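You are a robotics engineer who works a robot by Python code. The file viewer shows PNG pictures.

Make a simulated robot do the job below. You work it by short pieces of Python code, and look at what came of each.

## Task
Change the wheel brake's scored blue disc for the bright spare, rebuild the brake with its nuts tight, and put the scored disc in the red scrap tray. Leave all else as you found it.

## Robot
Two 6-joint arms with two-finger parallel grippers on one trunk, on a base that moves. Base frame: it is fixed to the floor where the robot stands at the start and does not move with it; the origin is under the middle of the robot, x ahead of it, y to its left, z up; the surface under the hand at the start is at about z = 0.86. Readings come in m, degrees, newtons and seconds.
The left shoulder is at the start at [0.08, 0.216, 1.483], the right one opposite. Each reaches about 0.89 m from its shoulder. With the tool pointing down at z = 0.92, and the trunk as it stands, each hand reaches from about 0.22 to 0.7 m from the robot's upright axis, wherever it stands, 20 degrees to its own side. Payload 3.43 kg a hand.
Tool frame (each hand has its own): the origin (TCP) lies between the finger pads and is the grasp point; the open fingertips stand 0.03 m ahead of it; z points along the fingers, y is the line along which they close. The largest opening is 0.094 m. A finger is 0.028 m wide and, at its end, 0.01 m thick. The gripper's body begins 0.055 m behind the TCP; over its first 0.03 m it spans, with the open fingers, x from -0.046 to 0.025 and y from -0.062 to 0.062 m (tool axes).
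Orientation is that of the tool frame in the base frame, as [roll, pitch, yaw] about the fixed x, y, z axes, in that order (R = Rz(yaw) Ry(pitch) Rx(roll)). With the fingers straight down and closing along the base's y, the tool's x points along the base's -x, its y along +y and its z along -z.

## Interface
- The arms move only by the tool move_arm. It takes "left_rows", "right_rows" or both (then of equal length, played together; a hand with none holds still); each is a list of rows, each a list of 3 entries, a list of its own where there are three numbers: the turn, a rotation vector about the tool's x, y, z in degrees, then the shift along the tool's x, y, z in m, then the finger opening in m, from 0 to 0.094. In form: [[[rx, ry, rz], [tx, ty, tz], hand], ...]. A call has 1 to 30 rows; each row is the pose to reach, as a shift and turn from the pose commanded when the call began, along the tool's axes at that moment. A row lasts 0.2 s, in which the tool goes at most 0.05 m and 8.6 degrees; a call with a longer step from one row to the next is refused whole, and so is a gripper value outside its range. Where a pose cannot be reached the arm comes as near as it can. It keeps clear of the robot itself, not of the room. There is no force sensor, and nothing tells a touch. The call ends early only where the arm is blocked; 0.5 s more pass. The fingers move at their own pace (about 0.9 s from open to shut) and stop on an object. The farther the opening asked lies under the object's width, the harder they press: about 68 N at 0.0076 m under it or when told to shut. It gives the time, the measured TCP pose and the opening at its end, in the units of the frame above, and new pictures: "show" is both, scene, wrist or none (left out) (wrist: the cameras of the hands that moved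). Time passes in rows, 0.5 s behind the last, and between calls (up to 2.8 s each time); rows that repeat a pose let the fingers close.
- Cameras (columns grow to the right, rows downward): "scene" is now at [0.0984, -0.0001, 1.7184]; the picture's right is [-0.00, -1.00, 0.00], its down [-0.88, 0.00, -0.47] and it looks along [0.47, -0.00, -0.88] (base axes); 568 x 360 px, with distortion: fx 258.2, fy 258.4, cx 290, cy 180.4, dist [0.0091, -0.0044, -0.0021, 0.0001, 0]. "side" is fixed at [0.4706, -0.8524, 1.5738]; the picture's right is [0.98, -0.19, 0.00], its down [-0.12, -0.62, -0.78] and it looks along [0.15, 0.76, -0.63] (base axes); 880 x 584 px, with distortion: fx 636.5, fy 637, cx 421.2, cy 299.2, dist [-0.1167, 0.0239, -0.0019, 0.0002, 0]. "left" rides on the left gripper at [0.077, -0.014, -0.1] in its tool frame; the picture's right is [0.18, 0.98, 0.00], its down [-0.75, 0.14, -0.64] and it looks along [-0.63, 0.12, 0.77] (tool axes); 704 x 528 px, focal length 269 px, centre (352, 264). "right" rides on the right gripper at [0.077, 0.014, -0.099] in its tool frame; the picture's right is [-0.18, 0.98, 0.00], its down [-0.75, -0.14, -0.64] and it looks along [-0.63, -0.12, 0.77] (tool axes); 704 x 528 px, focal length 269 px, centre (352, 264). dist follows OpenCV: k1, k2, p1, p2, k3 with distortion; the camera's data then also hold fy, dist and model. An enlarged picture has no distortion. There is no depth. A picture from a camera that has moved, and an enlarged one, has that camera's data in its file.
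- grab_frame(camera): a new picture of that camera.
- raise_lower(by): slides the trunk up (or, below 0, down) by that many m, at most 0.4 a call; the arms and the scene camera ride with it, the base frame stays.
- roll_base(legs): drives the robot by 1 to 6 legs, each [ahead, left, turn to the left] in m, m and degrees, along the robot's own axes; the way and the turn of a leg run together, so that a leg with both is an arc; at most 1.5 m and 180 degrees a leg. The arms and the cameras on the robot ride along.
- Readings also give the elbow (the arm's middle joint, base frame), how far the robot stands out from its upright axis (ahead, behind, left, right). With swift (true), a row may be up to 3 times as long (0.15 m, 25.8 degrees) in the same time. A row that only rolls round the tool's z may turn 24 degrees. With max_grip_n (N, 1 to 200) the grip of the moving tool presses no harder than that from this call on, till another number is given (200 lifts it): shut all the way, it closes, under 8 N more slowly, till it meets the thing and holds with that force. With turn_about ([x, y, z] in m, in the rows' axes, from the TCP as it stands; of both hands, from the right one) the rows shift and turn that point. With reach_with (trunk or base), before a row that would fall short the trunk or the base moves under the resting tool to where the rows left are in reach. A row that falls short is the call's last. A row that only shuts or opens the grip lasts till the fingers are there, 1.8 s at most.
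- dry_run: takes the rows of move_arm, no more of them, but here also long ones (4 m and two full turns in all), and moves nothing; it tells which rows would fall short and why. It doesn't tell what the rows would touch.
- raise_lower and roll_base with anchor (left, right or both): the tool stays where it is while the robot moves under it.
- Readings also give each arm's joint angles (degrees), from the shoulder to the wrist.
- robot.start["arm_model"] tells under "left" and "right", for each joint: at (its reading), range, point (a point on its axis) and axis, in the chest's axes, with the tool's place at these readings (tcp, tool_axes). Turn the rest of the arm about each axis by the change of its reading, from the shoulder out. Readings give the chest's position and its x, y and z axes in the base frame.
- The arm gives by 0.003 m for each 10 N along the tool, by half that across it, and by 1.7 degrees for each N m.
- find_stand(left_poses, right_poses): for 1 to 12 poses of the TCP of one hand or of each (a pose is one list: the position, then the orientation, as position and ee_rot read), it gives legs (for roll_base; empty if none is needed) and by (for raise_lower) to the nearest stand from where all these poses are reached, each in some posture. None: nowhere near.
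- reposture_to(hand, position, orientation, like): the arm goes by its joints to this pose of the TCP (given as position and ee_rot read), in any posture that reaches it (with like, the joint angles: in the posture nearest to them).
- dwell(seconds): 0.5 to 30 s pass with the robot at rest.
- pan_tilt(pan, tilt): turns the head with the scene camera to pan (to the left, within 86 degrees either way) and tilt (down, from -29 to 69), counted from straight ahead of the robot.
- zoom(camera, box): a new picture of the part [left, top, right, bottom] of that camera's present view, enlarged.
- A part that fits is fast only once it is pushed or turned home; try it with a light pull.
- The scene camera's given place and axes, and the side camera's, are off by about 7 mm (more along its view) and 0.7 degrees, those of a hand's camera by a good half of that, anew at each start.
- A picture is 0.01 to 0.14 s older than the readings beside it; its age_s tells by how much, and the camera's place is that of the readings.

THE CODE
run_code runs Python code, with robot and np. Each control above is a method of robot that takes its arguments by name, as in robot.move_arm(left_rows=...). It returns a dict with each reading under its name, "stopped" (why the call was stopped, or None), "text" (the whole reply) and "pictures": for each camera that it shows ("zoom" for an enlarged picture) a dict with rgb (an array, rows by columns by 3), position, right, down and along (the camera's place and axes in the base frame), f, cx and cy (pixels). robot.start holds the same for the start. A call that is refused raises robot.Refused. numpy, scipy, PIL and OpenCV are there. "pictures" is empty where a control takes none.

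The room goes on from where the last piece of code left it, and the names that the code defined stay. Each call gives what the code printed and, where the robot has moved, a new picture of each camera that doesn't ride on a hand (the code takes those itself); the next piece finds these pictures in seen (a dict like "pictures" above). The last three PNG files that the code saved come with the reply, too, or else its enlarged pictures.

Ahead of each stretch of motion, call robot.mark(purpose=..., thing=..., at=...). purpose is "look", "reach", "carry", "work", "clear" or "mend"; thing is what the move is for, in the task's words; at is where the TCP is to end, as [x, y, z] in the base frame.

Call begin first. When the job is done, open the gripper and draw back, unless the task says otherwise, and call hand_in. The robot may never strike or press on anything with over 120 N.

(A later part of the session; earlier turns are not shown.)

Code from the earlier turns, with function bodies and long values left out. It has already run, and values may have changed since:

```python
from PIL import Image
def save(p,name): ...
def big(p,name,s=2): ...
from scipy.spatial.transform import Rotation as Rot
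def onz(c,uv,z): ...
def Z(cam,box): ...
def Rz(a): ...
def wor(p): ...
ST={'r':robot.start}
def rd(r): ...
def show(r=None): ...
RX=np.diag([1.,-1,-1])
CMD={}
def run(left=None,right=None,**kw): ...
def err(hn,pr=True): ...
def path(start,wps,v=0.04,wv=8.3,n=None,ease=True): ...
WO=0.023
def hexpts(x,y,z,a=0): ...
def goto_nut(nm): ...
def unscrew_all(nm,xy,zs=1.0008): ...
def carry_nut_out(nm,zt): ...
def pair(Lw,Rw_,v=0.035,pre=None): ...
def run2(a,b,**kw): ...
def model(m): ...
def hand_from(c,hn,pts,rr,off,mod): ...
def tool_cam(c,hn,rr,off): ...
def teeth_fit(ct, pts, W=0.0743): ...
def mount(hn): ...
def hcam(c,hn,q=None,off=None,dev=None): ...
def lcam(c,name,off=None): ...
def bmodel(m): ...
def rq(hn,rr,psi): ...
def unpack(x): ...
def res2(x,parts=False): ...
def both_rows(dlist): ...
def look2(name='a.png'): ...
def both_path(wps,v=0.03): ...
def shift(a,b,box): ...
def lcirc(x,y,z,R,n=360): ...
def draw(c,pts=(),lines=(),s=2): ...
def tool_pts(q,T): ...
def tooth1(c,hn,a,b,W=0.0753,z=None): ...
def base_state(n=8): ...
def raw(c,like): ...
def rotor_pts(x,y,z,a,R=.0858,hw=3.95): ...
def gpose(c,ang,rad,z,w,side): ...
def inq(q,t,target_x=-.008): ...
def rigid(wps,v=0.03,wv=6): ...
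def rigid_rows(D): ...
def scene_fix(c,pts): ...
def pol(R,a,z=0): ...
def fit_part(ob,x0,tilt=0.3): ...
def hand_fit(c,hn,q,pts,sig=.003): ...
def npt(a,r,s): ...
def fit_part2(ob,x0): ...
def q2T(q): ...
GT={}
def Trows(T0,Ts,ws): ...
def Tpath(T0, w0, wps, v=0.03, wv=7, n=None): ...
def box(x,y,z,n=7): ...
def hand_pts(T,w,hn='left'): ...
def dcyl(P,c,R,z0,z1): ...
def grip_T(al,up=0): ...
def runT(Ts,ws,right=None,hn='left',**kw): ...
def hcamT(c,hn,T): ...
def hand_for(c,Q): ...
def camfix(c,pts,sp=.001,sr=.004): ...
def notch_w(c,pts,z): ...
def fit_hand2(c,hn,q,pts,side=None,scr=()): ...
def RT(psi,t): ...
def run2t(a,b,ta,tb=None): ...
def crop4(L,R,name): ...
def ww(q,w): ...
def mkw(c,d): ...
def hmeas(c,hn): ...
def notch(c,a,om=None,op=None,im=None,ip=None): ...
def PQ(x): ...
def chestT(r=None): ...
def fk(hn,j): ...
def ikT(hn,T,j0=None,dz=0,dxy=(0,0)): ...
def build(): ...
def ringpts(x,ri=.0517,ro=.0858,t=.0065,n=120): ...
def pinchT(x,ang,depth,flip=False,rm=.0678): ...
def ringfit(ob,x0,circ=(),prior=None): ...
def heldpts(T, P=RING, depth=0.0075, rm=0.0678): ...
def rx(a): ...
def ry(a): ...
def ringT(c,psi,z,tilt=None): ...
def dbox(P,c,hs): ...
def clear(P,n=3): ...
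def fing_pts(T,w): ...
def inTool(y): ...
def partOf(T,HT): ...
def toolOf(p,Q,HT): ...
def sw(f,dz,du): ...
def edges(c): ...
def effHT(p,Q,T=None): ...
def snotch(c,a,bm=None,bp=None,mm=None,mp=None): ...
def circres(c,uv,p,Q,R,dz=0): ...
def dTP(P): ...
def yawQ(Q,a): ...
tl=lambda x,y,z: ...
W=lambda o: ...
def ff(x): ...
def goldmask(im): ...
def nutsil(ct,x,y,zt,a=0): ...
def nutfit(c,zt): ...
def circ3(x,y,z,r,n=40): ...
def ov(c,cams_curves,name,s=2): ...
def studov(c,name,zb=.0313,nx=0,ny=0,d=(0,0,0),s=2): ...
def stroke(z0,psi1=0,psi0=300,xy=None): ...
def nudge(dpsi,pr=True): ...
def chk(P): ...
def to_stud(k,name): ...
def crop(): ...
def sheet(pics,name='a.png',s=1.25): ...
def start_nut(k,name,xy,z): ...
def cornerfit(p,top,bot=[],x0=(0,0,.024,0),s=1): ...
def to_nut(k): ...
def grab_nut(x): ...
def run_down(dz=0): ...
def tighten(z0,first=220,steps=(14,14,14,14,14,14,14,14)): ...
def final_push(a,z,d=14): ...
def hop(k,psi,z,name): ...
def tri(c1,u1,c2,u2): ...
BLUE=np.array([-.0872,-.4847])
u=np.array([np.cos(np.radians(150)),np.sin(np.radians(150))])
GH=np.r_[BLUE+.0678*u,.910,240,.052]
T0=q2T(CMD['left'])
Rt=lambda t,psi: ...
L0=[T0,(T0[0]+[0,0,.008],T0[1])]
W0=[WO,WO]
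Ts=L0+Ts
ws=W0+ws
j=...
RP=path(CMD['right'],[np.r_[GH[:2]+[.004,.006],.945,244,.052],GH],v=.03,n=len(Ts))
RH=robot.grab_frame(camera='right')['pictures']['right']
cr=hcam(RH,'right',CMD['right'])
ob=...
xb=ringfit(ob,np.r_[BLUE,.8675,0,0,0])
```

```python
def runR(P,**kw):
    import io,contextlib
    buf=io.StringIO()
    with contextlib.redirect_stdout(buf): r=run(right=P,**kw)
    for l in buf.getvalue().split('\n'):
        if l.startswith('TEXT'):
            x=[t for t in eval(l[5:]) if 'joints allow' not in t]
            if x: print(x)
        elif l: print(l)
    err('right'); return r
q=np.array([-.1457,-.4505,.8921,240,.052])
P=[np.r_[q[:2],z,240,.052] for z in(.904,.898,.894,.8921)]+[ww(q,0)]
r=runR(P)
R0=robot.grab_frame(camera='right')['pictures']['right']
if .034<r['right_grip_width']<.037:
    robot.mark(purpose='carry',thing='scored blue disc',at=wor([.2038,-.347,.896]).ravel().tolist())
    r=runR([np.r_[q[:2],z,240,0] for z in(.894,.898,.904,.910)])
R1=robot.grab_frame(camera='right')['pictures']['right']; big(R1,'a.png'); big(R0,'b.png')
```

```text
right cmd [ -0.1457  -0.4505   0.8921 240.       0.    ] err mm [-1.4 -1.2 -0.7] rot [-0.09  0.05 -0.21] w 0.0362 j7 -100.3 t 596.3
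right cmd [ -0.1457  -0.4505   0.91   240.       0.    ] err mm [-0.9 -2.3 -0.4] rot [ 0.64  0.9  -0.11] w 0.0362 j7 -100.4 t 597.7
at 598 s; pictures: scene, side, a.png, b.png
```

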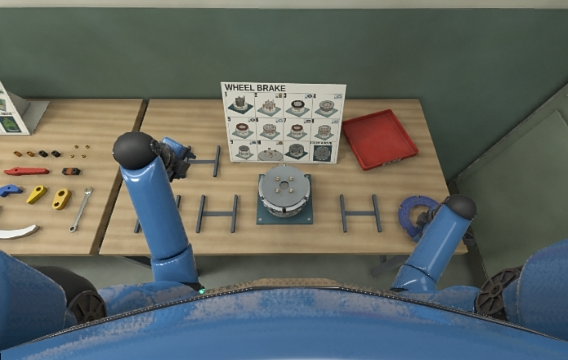

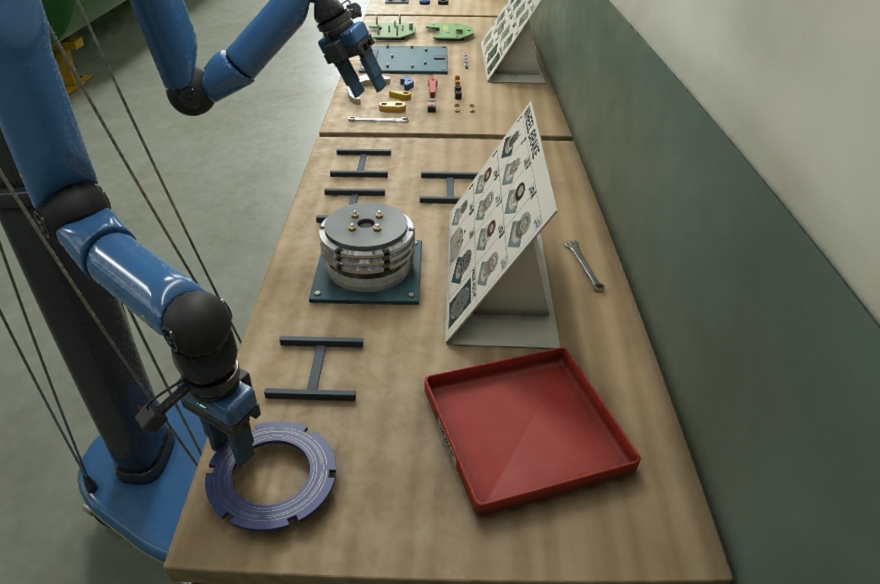

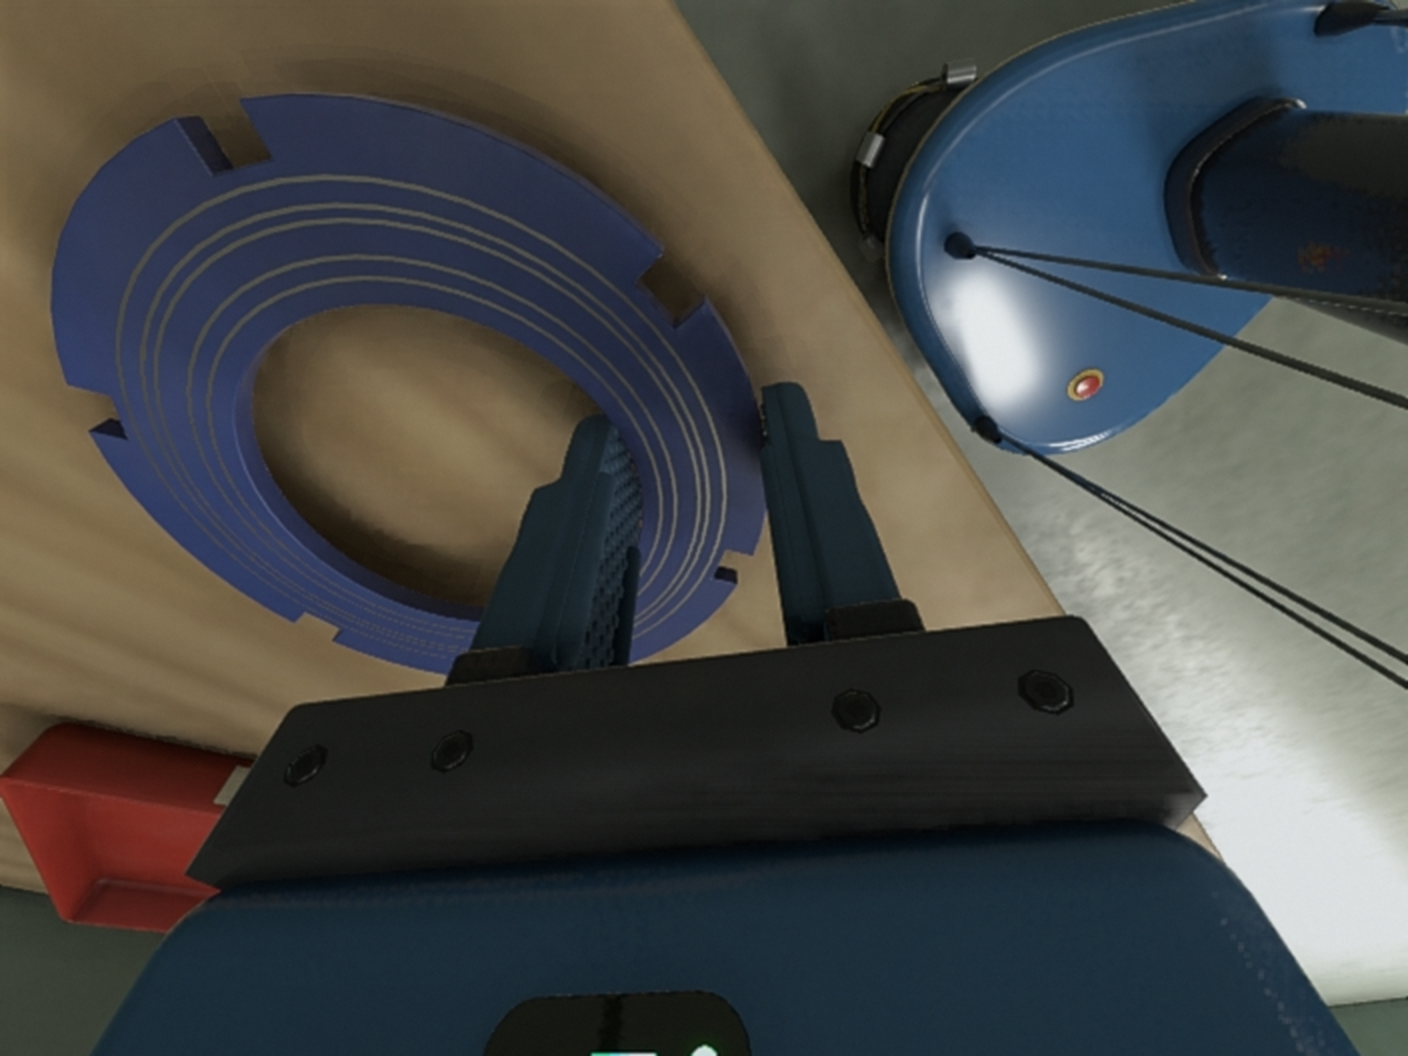

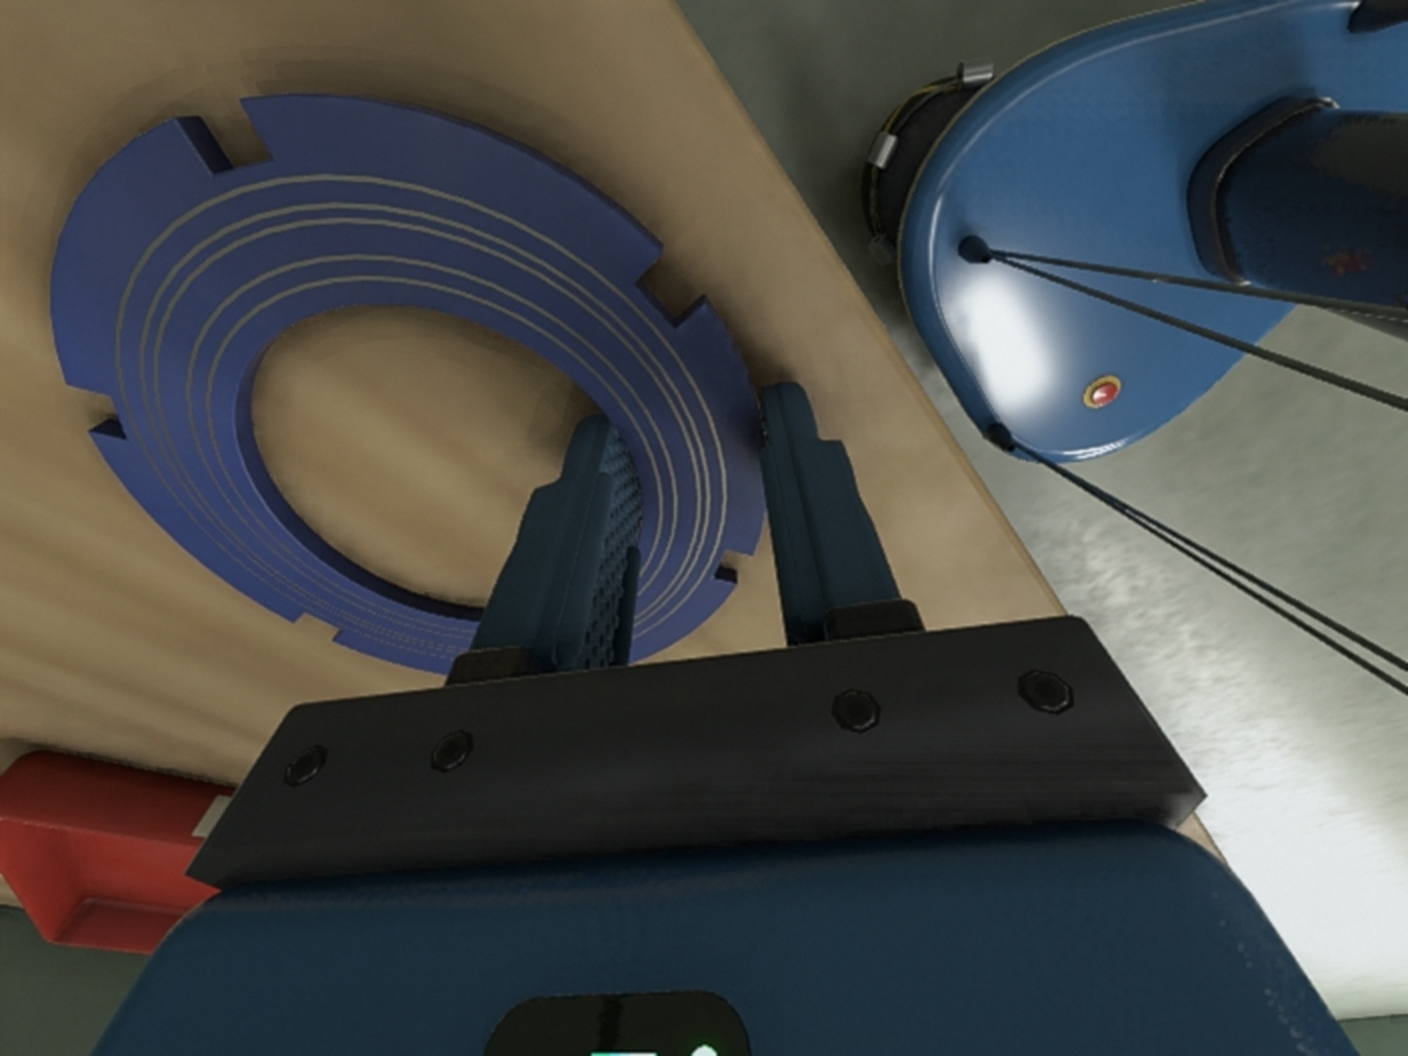

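```python
TC=np.array([.2625,-.381]); tq=np.r_[TC+.0678*u,1.05,240,0]
P=path(CMD['right'],[[-.125,-.445,.945,240,0],[.03,-.40,1.01,240,0],[.185,-.352,1.046,240,0]],v=.026)+[np.r_[tq[:2]*.7+.3*np.array([.185,-.352]),1.049,240,0],tq]
P=P[:-3]+[(P[-3]+P[-2])/2*0+P[-3]]+P[-2:]
j=None
for q in P:
    j=ikT('right',q2T(q),j); assert j is not None and j[5]>-113,(q,j)
print(len(P),j,np.round(np.linalg.norm(np.diff(np.array(P)[:,:3],axis=0),axis=1),3))
r=runR(P); print(r['right_joint angles'],r['trunk travel left (down, up)'])
R2=robot.grab_frame(camera='right')['pictures']['right']; big(R2,'a.png')
```

```text
18 [ 10.8  50.8   0.   37.7  -0.  -88.4 -71. ] [0.025 0.025 0.026 0.026 0.026 0.026 0.026 0.026 0.026 0.026 0.026 0.026 0.026 0.026 0.013 0.014 0.006]
right cmd [  0.2038  -0.3471   1.05   240.       0.    ] err mm [-0.9 -2.9 -3.4] rot [ 0.01  0.22 -0.01] w 0.0362 j7 -71.1 t 601.9
[11.0, 50.8, 0.0, 37.2, -0.1, -88.2, -71.1] [-0.833, 0.007]
at 602 s; pictures: scene, side, a.png
```

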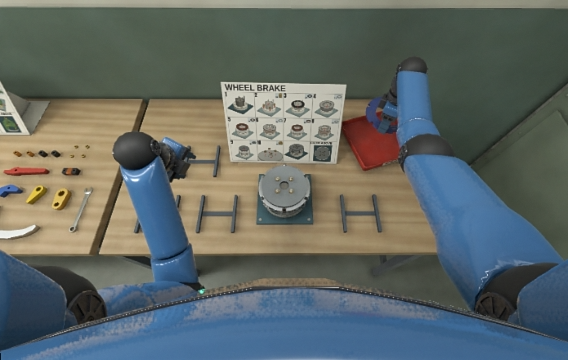

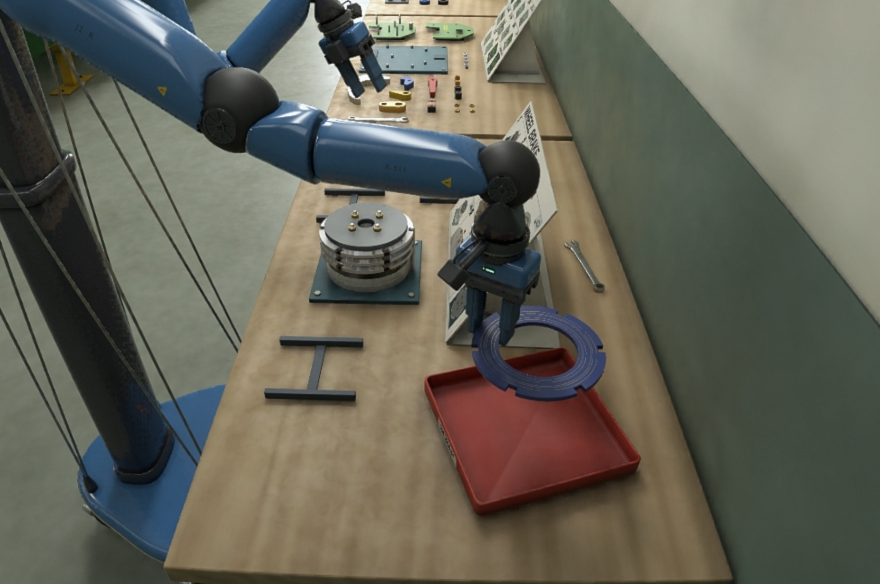

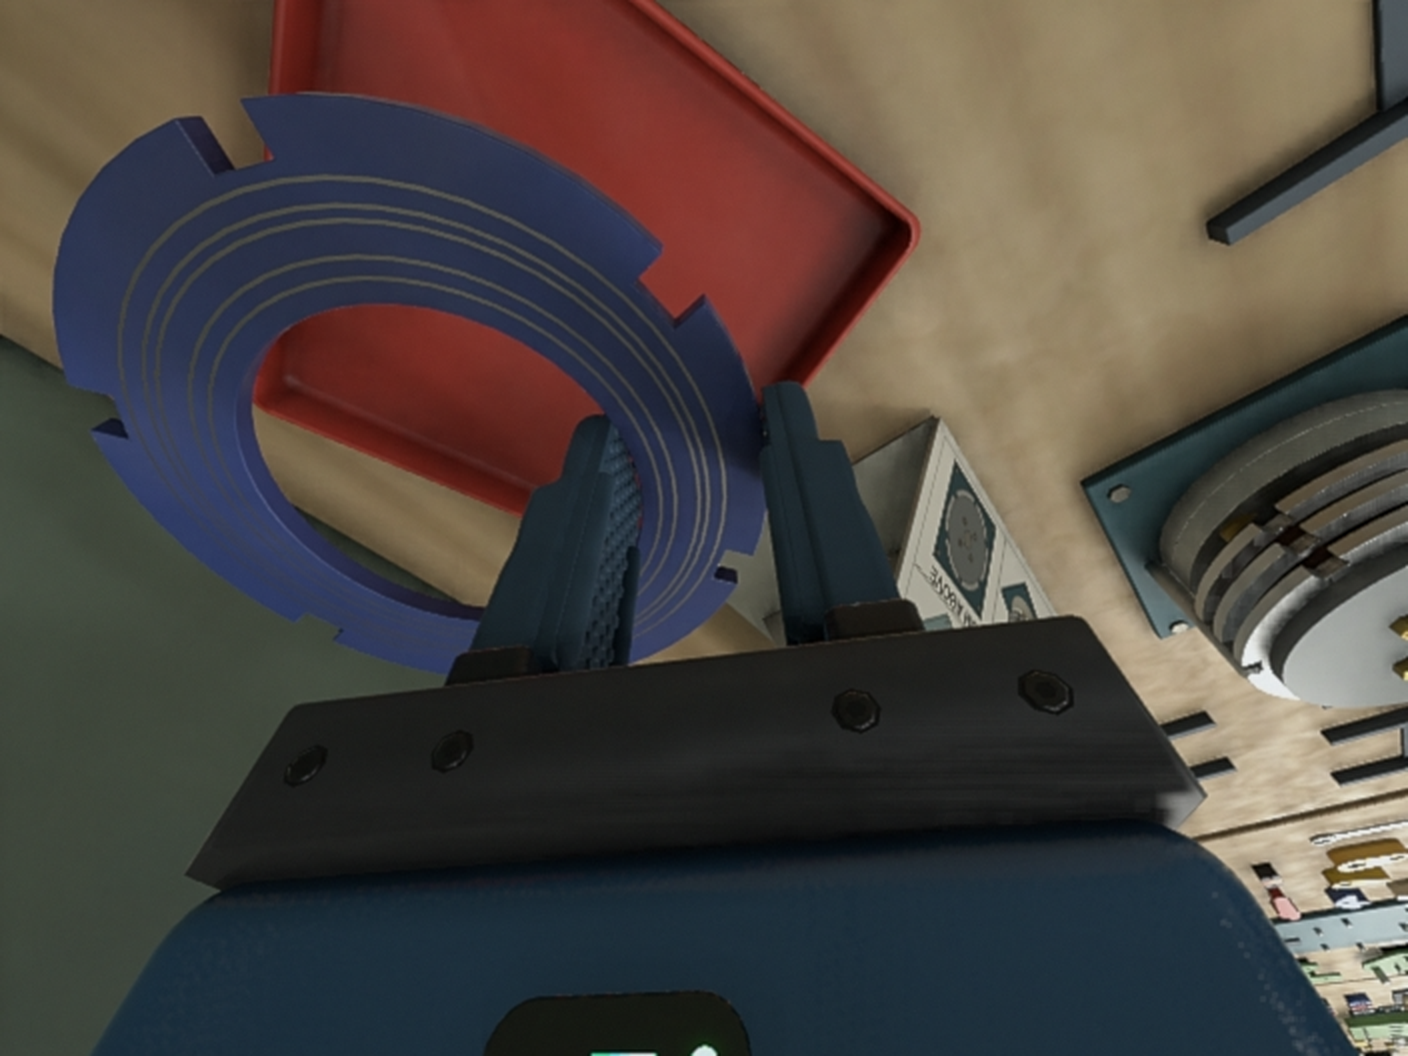

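```python
cr=hcam(R2,'right',CMD['right'],dev=np.r_[-.001,-.002,-.003,0,0,0])
A=onz(cr,np.array([[920,228],[252,402]],float)/2,.8895); print(A,A.mean(0))
assert np.linalg.norm(A.mean(0)[:2]-TC)<.012
c0=ST['r']['chest position'][2]
r=rd(robot.raise_lower(by=-.135)); dz=r['chest position'][2]-c0; print(dz,r['trunk travel left (down, up)'])
CMD['right'][2]+=-.135; GT['left']=(GT['left'][0]+[0,0,-.135],GT['left'][1]); err('right'); show()
R3=robot.grab_frame(camera='right')['pictures']['right']; big(R3,'a.png'); save(Z('side',[410,300,680,525]),'b.png')
```

```text
[[ 0.1163 -0.3088  0.8895]
 [ 0.4107 -0.4577  0.8895]] [ 0.2635 -0.3833  0.8895]
-0.12939999999999996 [-0.702, 0.138]
right cmd [  0.2038  -0.3471   0.915  240.       0.    ] err mm [-2.  -2.4 -1.6] rot [ 0.06  0.31 -0.01] w 0.0362 j7 -71.1 t 604.7
left loc [-0.0223  0.2743  1.0062] psi 64.19 zaxis [ 0.4164 -0.0032 -0.9092] w 0.0502 j [14.1, 1.1, 0.0, 130.6, 6.3, -107.6, -128.8]
right loc [ 0.2018 -0.3495  0.9134] psi 239.99 zaxis [-0.0054  0.0011 -1.    ] w 0.0362 j [11.0, 51.4, 0.0, 35.4, -0.1, -87.1, -71.1]
t 604.7 base [0.0878, 0.2308, -12.8] chest [0.0877, 0.226, 1.3716]
at 605 s; pictures: scene, side, a.png, b.png
```

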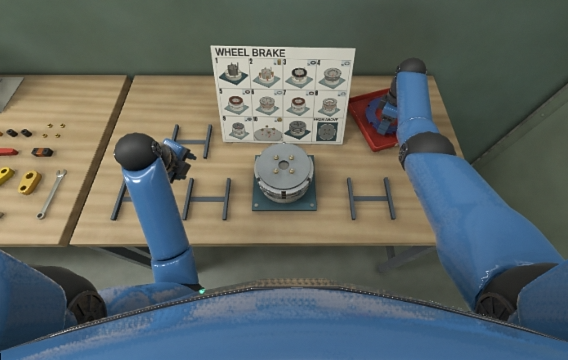

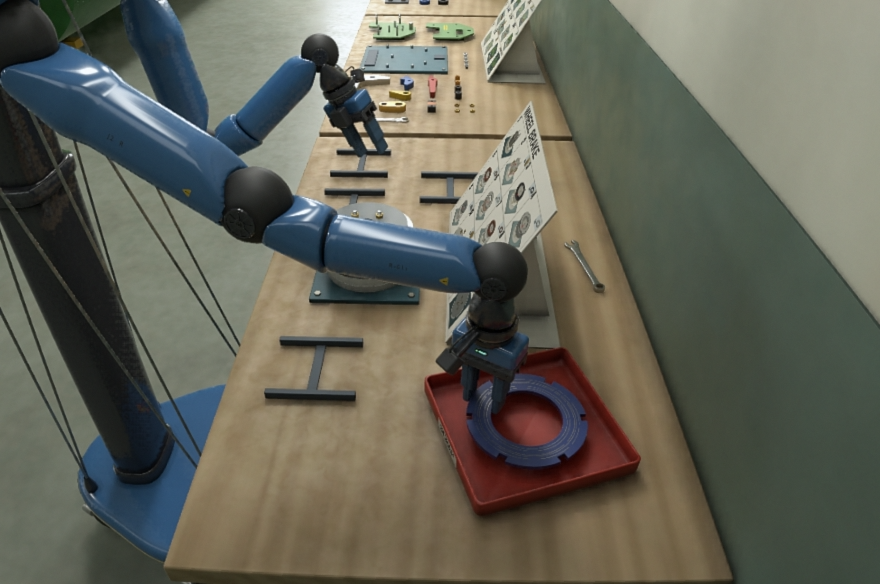

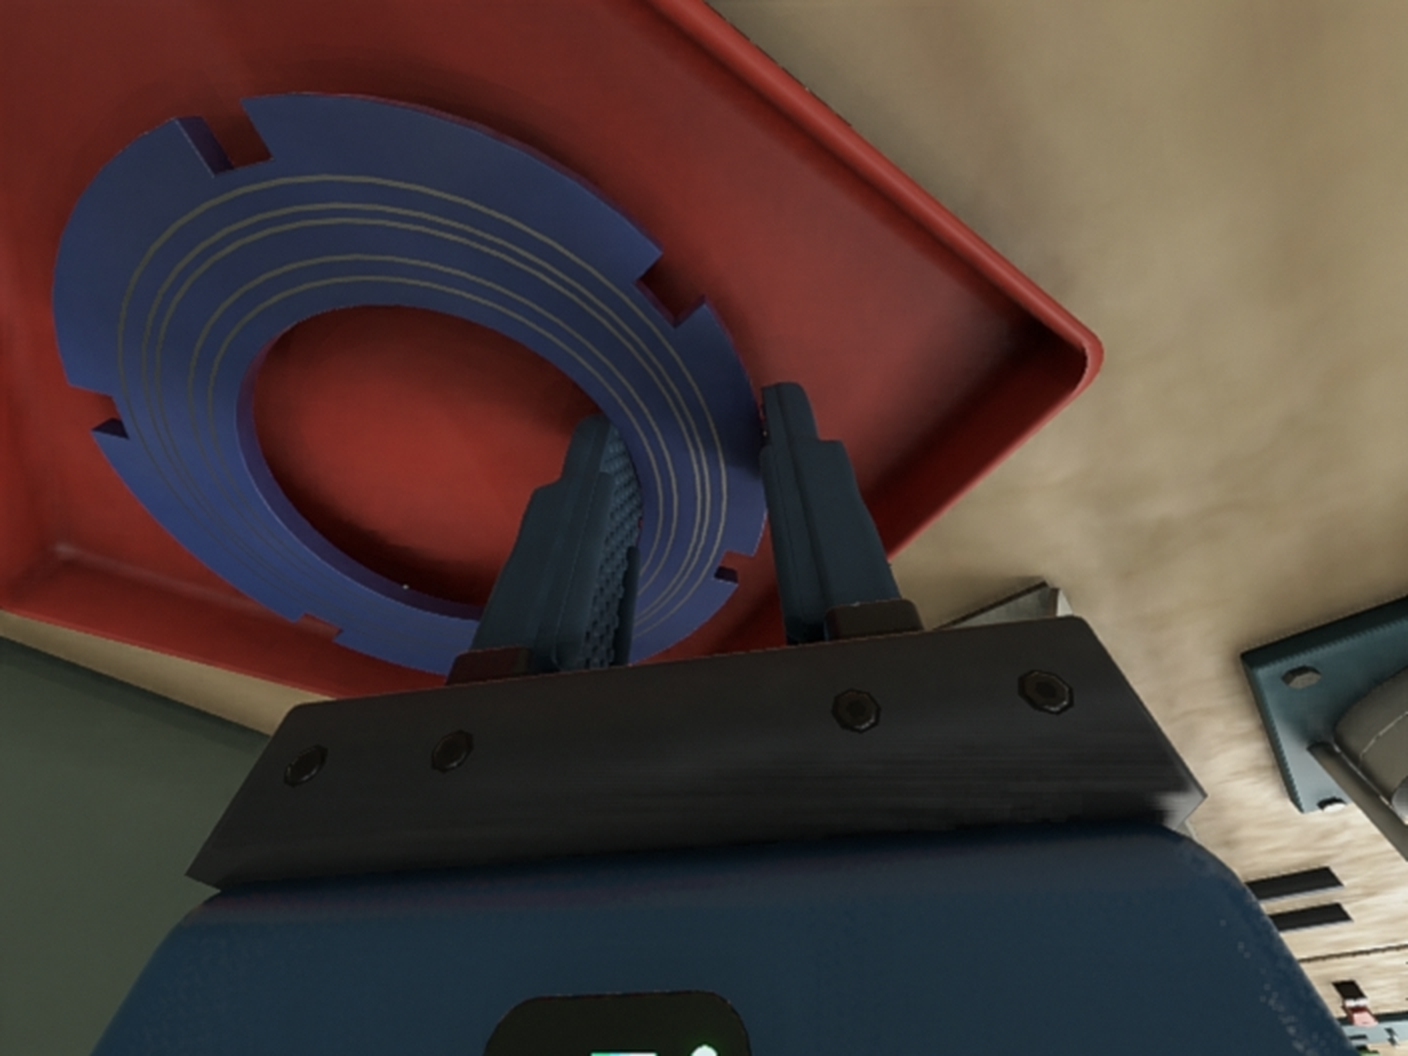

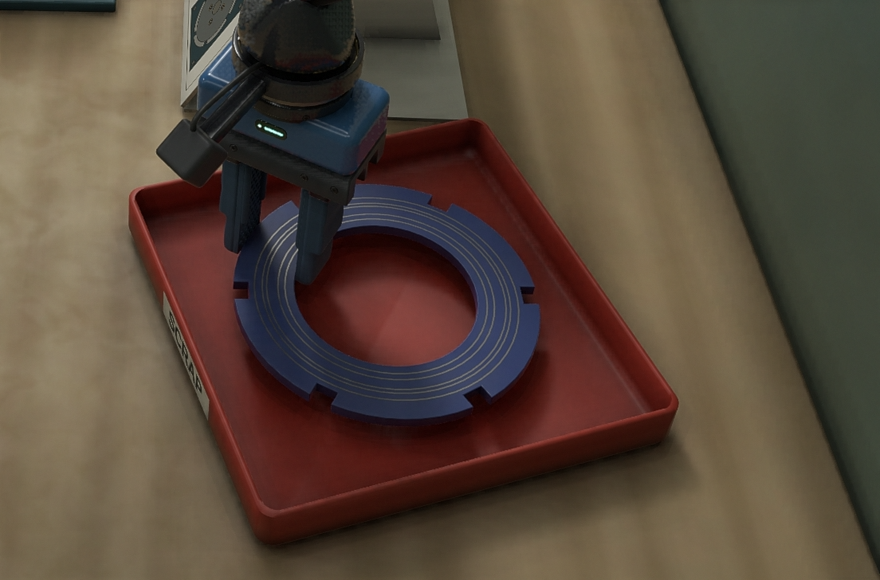

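```python
q=CMD['right'].copy()
r=runR([np.r_[q[:2],z,240,0] for z in(.910,.904,.900,.897,.8952)]); print(r['right_joint angles'],r['trunk travel left (down, up)'])
R4=robot.grab_frame(camera='right')['pictures']['right']; big(R4,'a.png'); save(Z('side',[450,360,610,490]),'b.png')
```

```text
right cmd [  0.2038  -0.3471   0.8952 240.       0.    ] err mm [-1.2 -4.7 -0.3] rot [-0.14 -0.04 -0.01] w 0.0362 j7 -71.1 t 605.9
[11.0, 52.5, 0.0, 30.0, -0.2, -82.4, -71.1] [-0.702, 0.138]
at 606 s; pictures: scene, side, a.png, b.png
```

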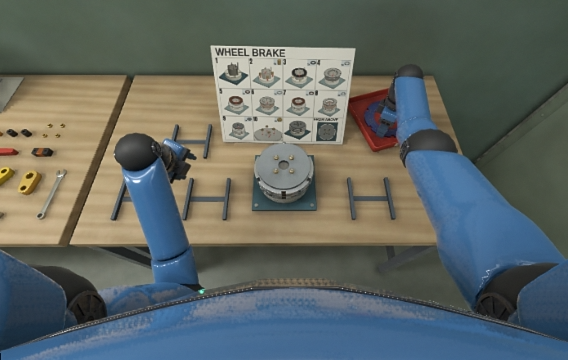

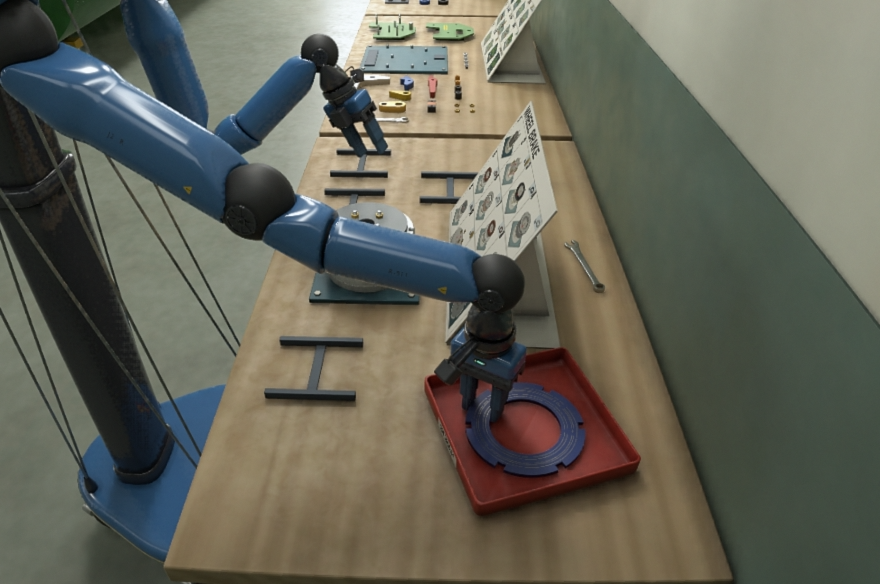

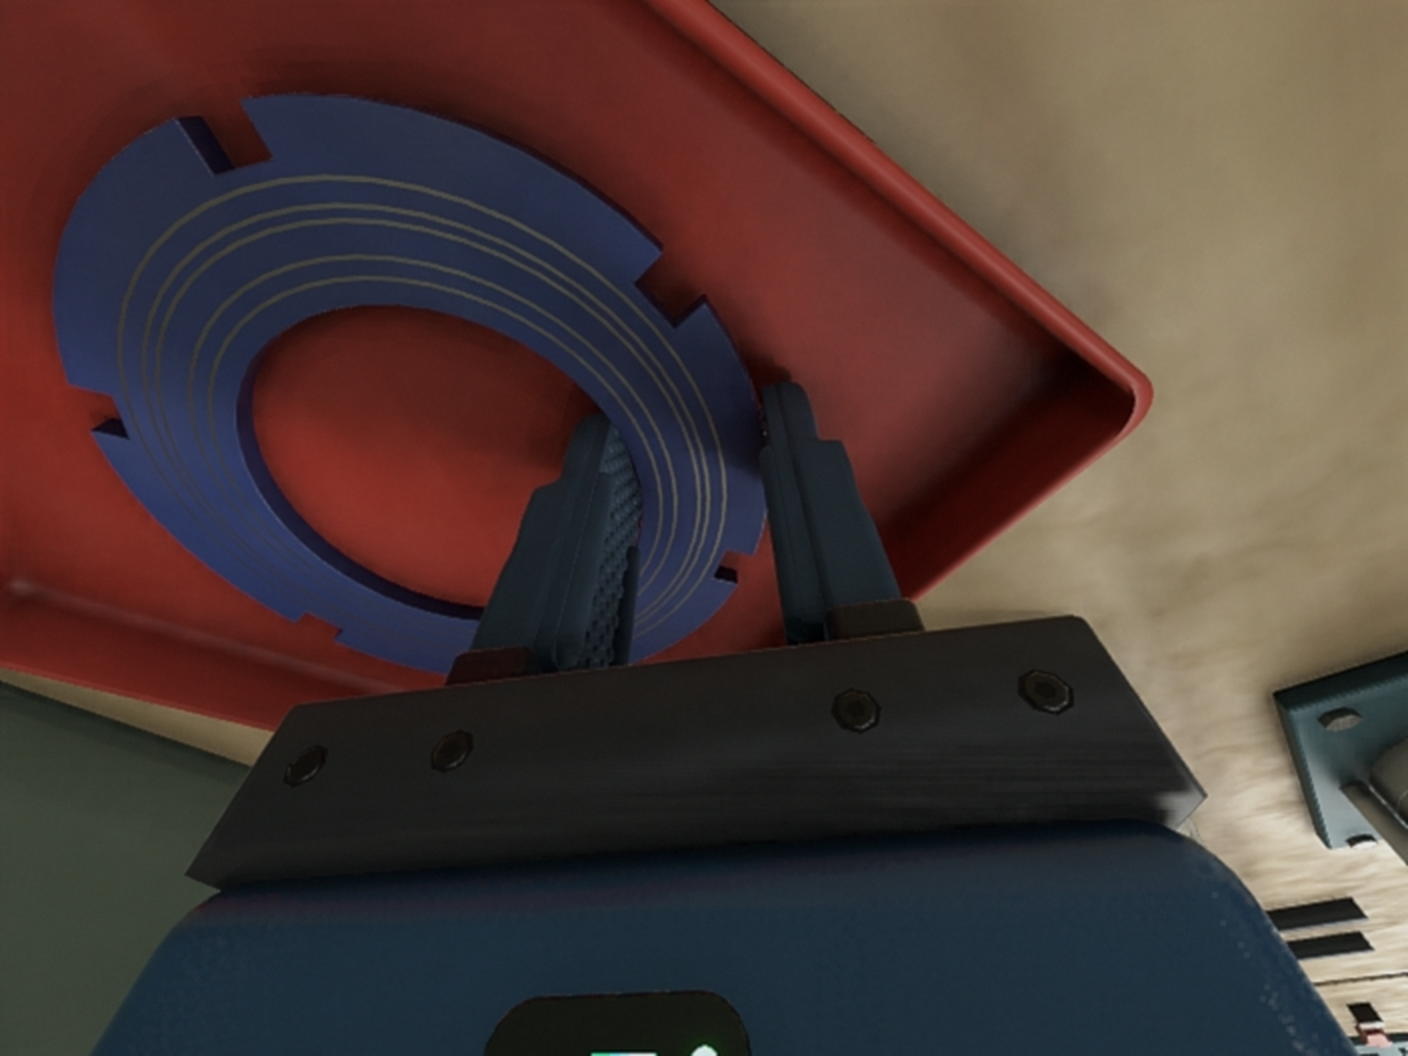

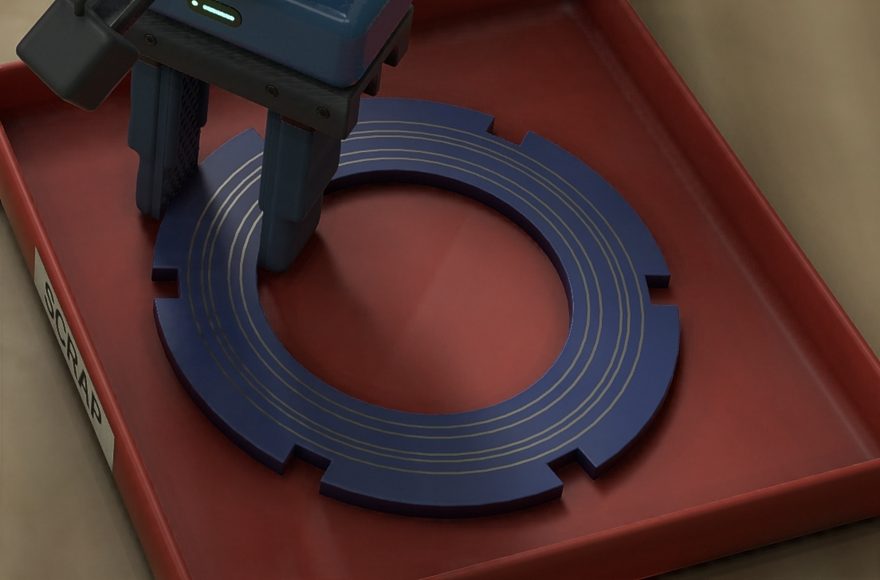

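```python
q=CMD['right'].copy(); T0=q2T(q)
Ts=[T0,(T0[0]+[0,0,.008],T0[1])]; ws=[.052,.052]
a,b=Tpath(Ts[-1],.052,[(np.r_[q[0]-.003,q[1],.94],Rt(0,240),.054),(np.array([.13,-.35,1.0]),Rt(8,240),.06),(np.array([.0,-.34,1.04]),Rt(22,240),.065)],v=.035)
Ts+=a; ws+=b; j=None
for T in Ts: j=ikT('right',T,j); assert j is not None and j[5]>-113,(T[0],j)
print(len(Ts),j)
GT['right']=T0
robot.mark(purpose='clear',thing='scored blue disc',at=wor(Ts[-1][0]).ravel().tolist())
r=runT(Ts,ws,hn='right')
save(Z('side',[410,335,660,525]),'a.png'); save(Z('side',[305,190,430,305]),'b.png'); big(Z('scene',[100,40,470,250]),'c.png')
```

```text
Traceback (most recent call last):
  File "code222", line 5, in <module>
    for T in Ts: j=ikT('right',T,j); assert j is not None and j[5]>-113,(T[0],j)
                                            ^^^^^^^^^^^^^^^^^^^^^^^^^^^
AssertionError: (array([ 0.0815, -0.3482,  1.0212]), array([  14.9,   24.3,    0. ,  103.2,    3.7, -114.6,  -73.1]))
at 606 s; pictures: none, as the robot has not moved
```

```python
Ts=[T0,(T0[0]+[0,0,.008],T0[1])]; ws=[.052,.052]
a,b=Tpath(Ts[-1],.052,[(np.r_[q[0]-.003,q[1],.94],Rt(0,240),.054),(np.array([.14,-.35,.995]),Rt(12,240),.06),(np.array([.01,-.34,1.02]),Rt(32,240),.065)],v=.035)
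Ts+=a; ws+=b; j=None
for T in Ts: j=ikT('right',T,j); assert j is not None and j[5]>-113,(T[0],j)
print(len(Ts),j)
GT['right']=T0
robot.mark(purpose='clear',thing='scored blue disc',at=wor(Ts[-1][0]).ravel().tolist())
r=runT(Ts,ws,hn='right')
save(Z('side',[410,335,660,525]),'a.png'); save(Z('side',[305,190,430,305]),'b.png'); big(Z('scene',[100,40,470,250]),'c.png')
```

```text
11 [  19.5    4.3    0.   126.8   10.4 -100.4  -75. ]
right err [ 1.4 -2.3  0. ] [-0.1   0.18 -0.19] w 0.0647 [19.9, 4.7, 0.0, 126.5, 10.5, -100.7, -75.1] 609.4 [-0.702, 0.138]
at 609 s; pictures: scene, side, a.png, b.png, c.png
```

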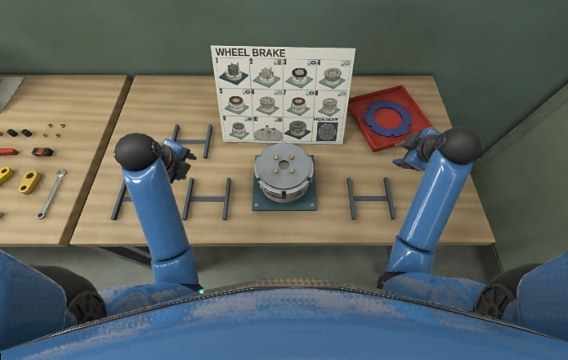

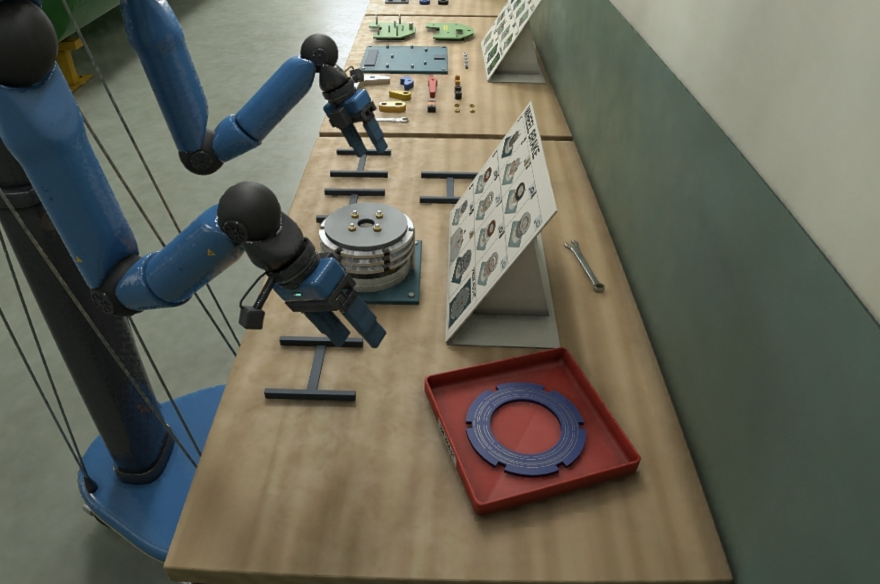

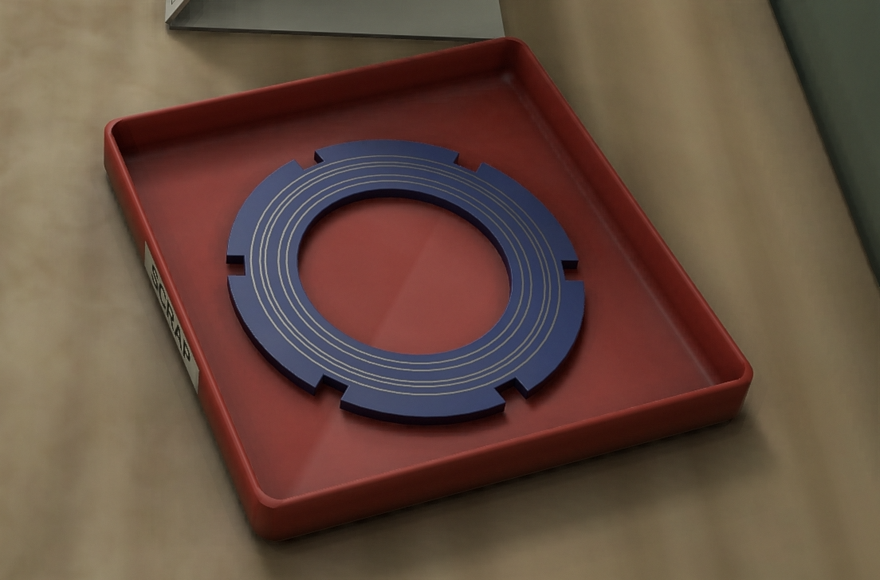

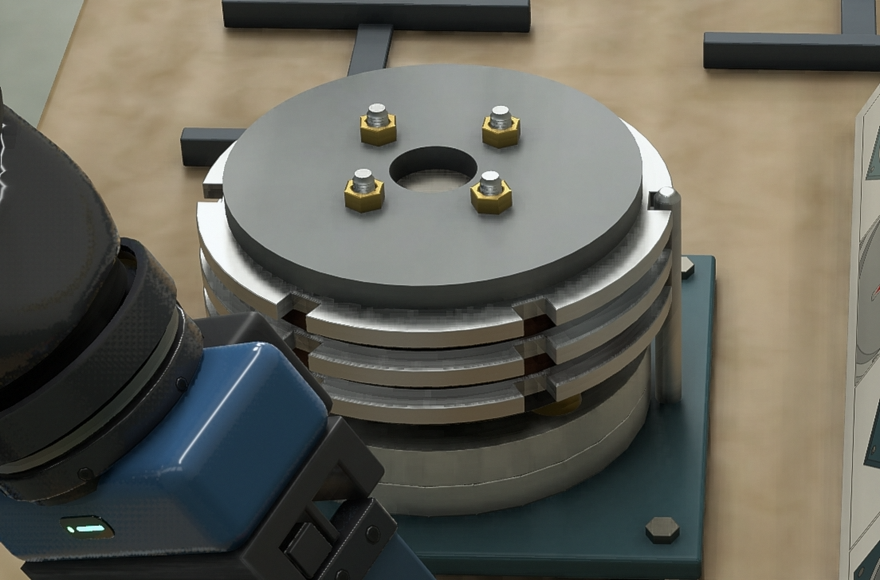

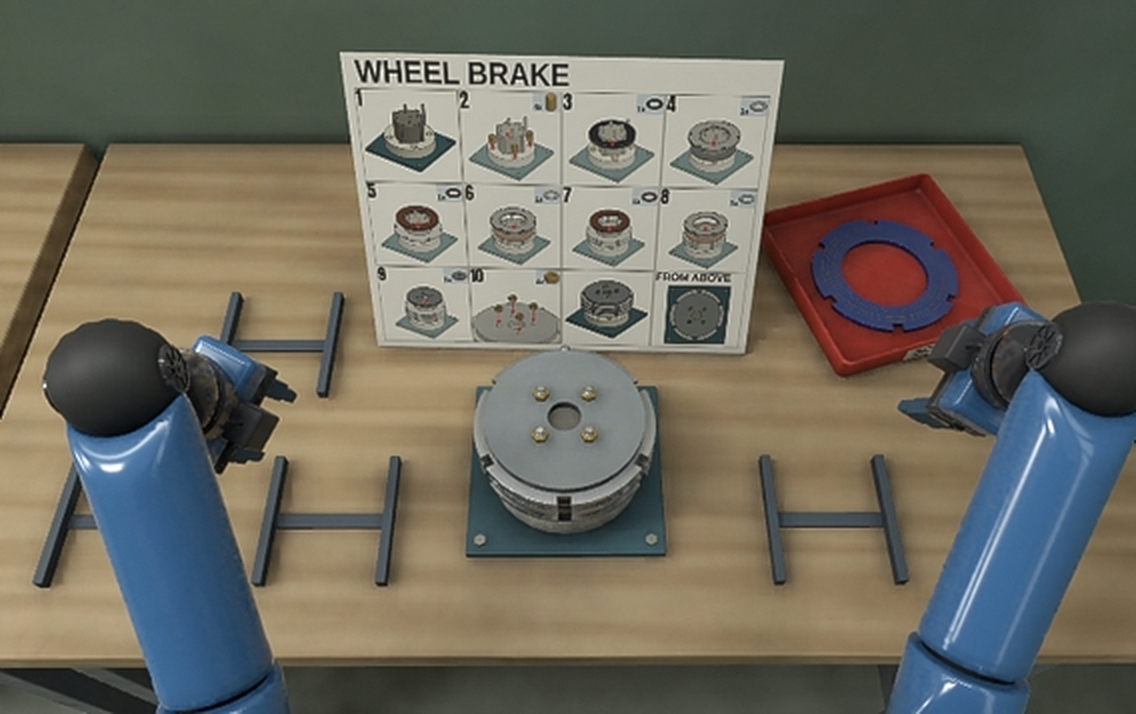

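```python
s0=robot.start['pictures']['side']['rgb']; s1=robot.grab_frame(camera='side')['pictures']['side']['rgb']
Image.fromarray(np.hstack([s0[:560,200:700],s1[:560,200:700]])).resize((1500,840),Image.LANCZOS).save('a.png')
```

```text
at 609 s; pictures: a.png
```

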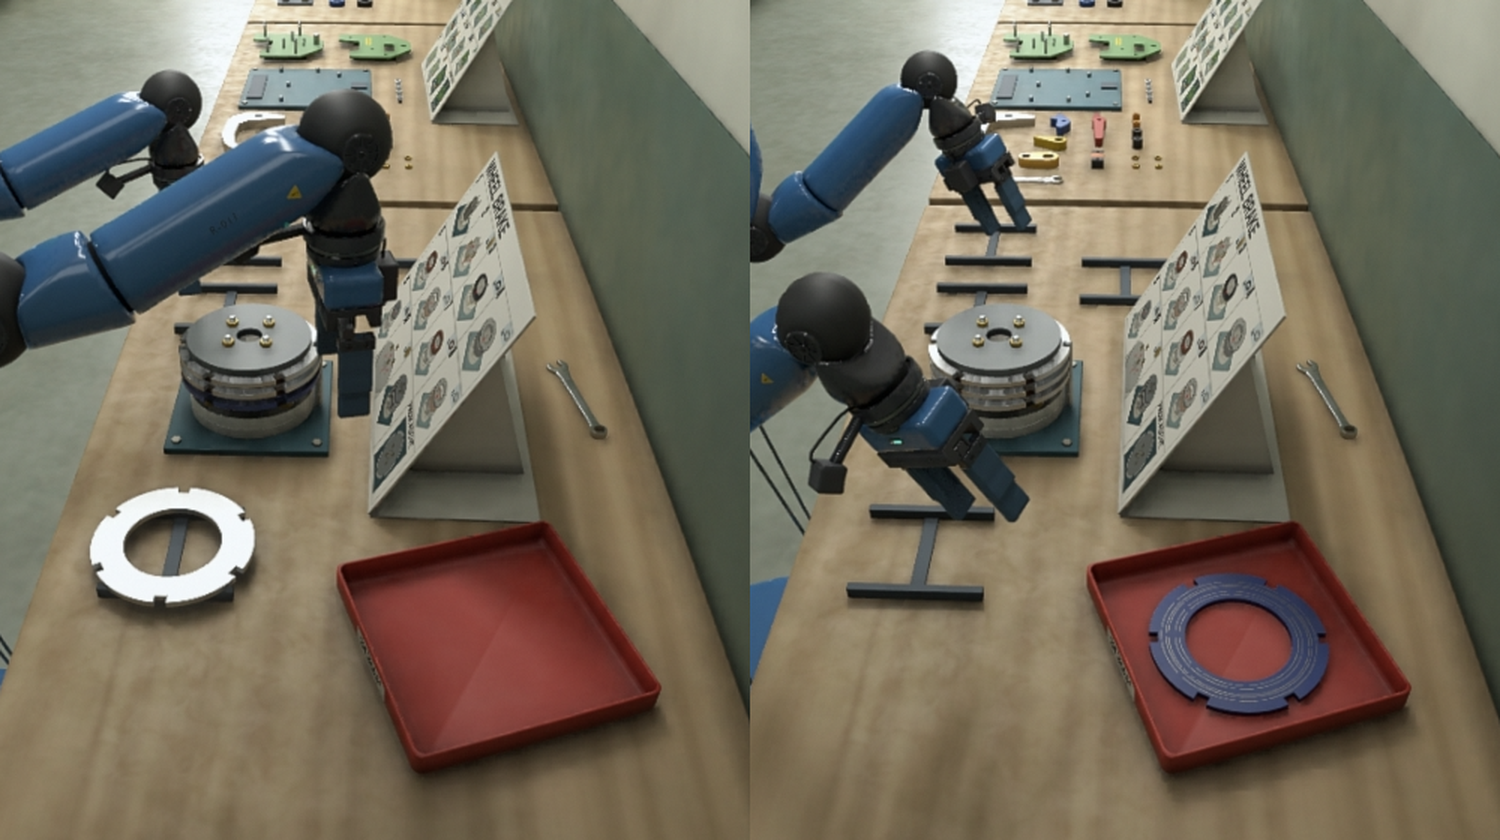

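Request:
hand_in()

```text
Handed in.
```

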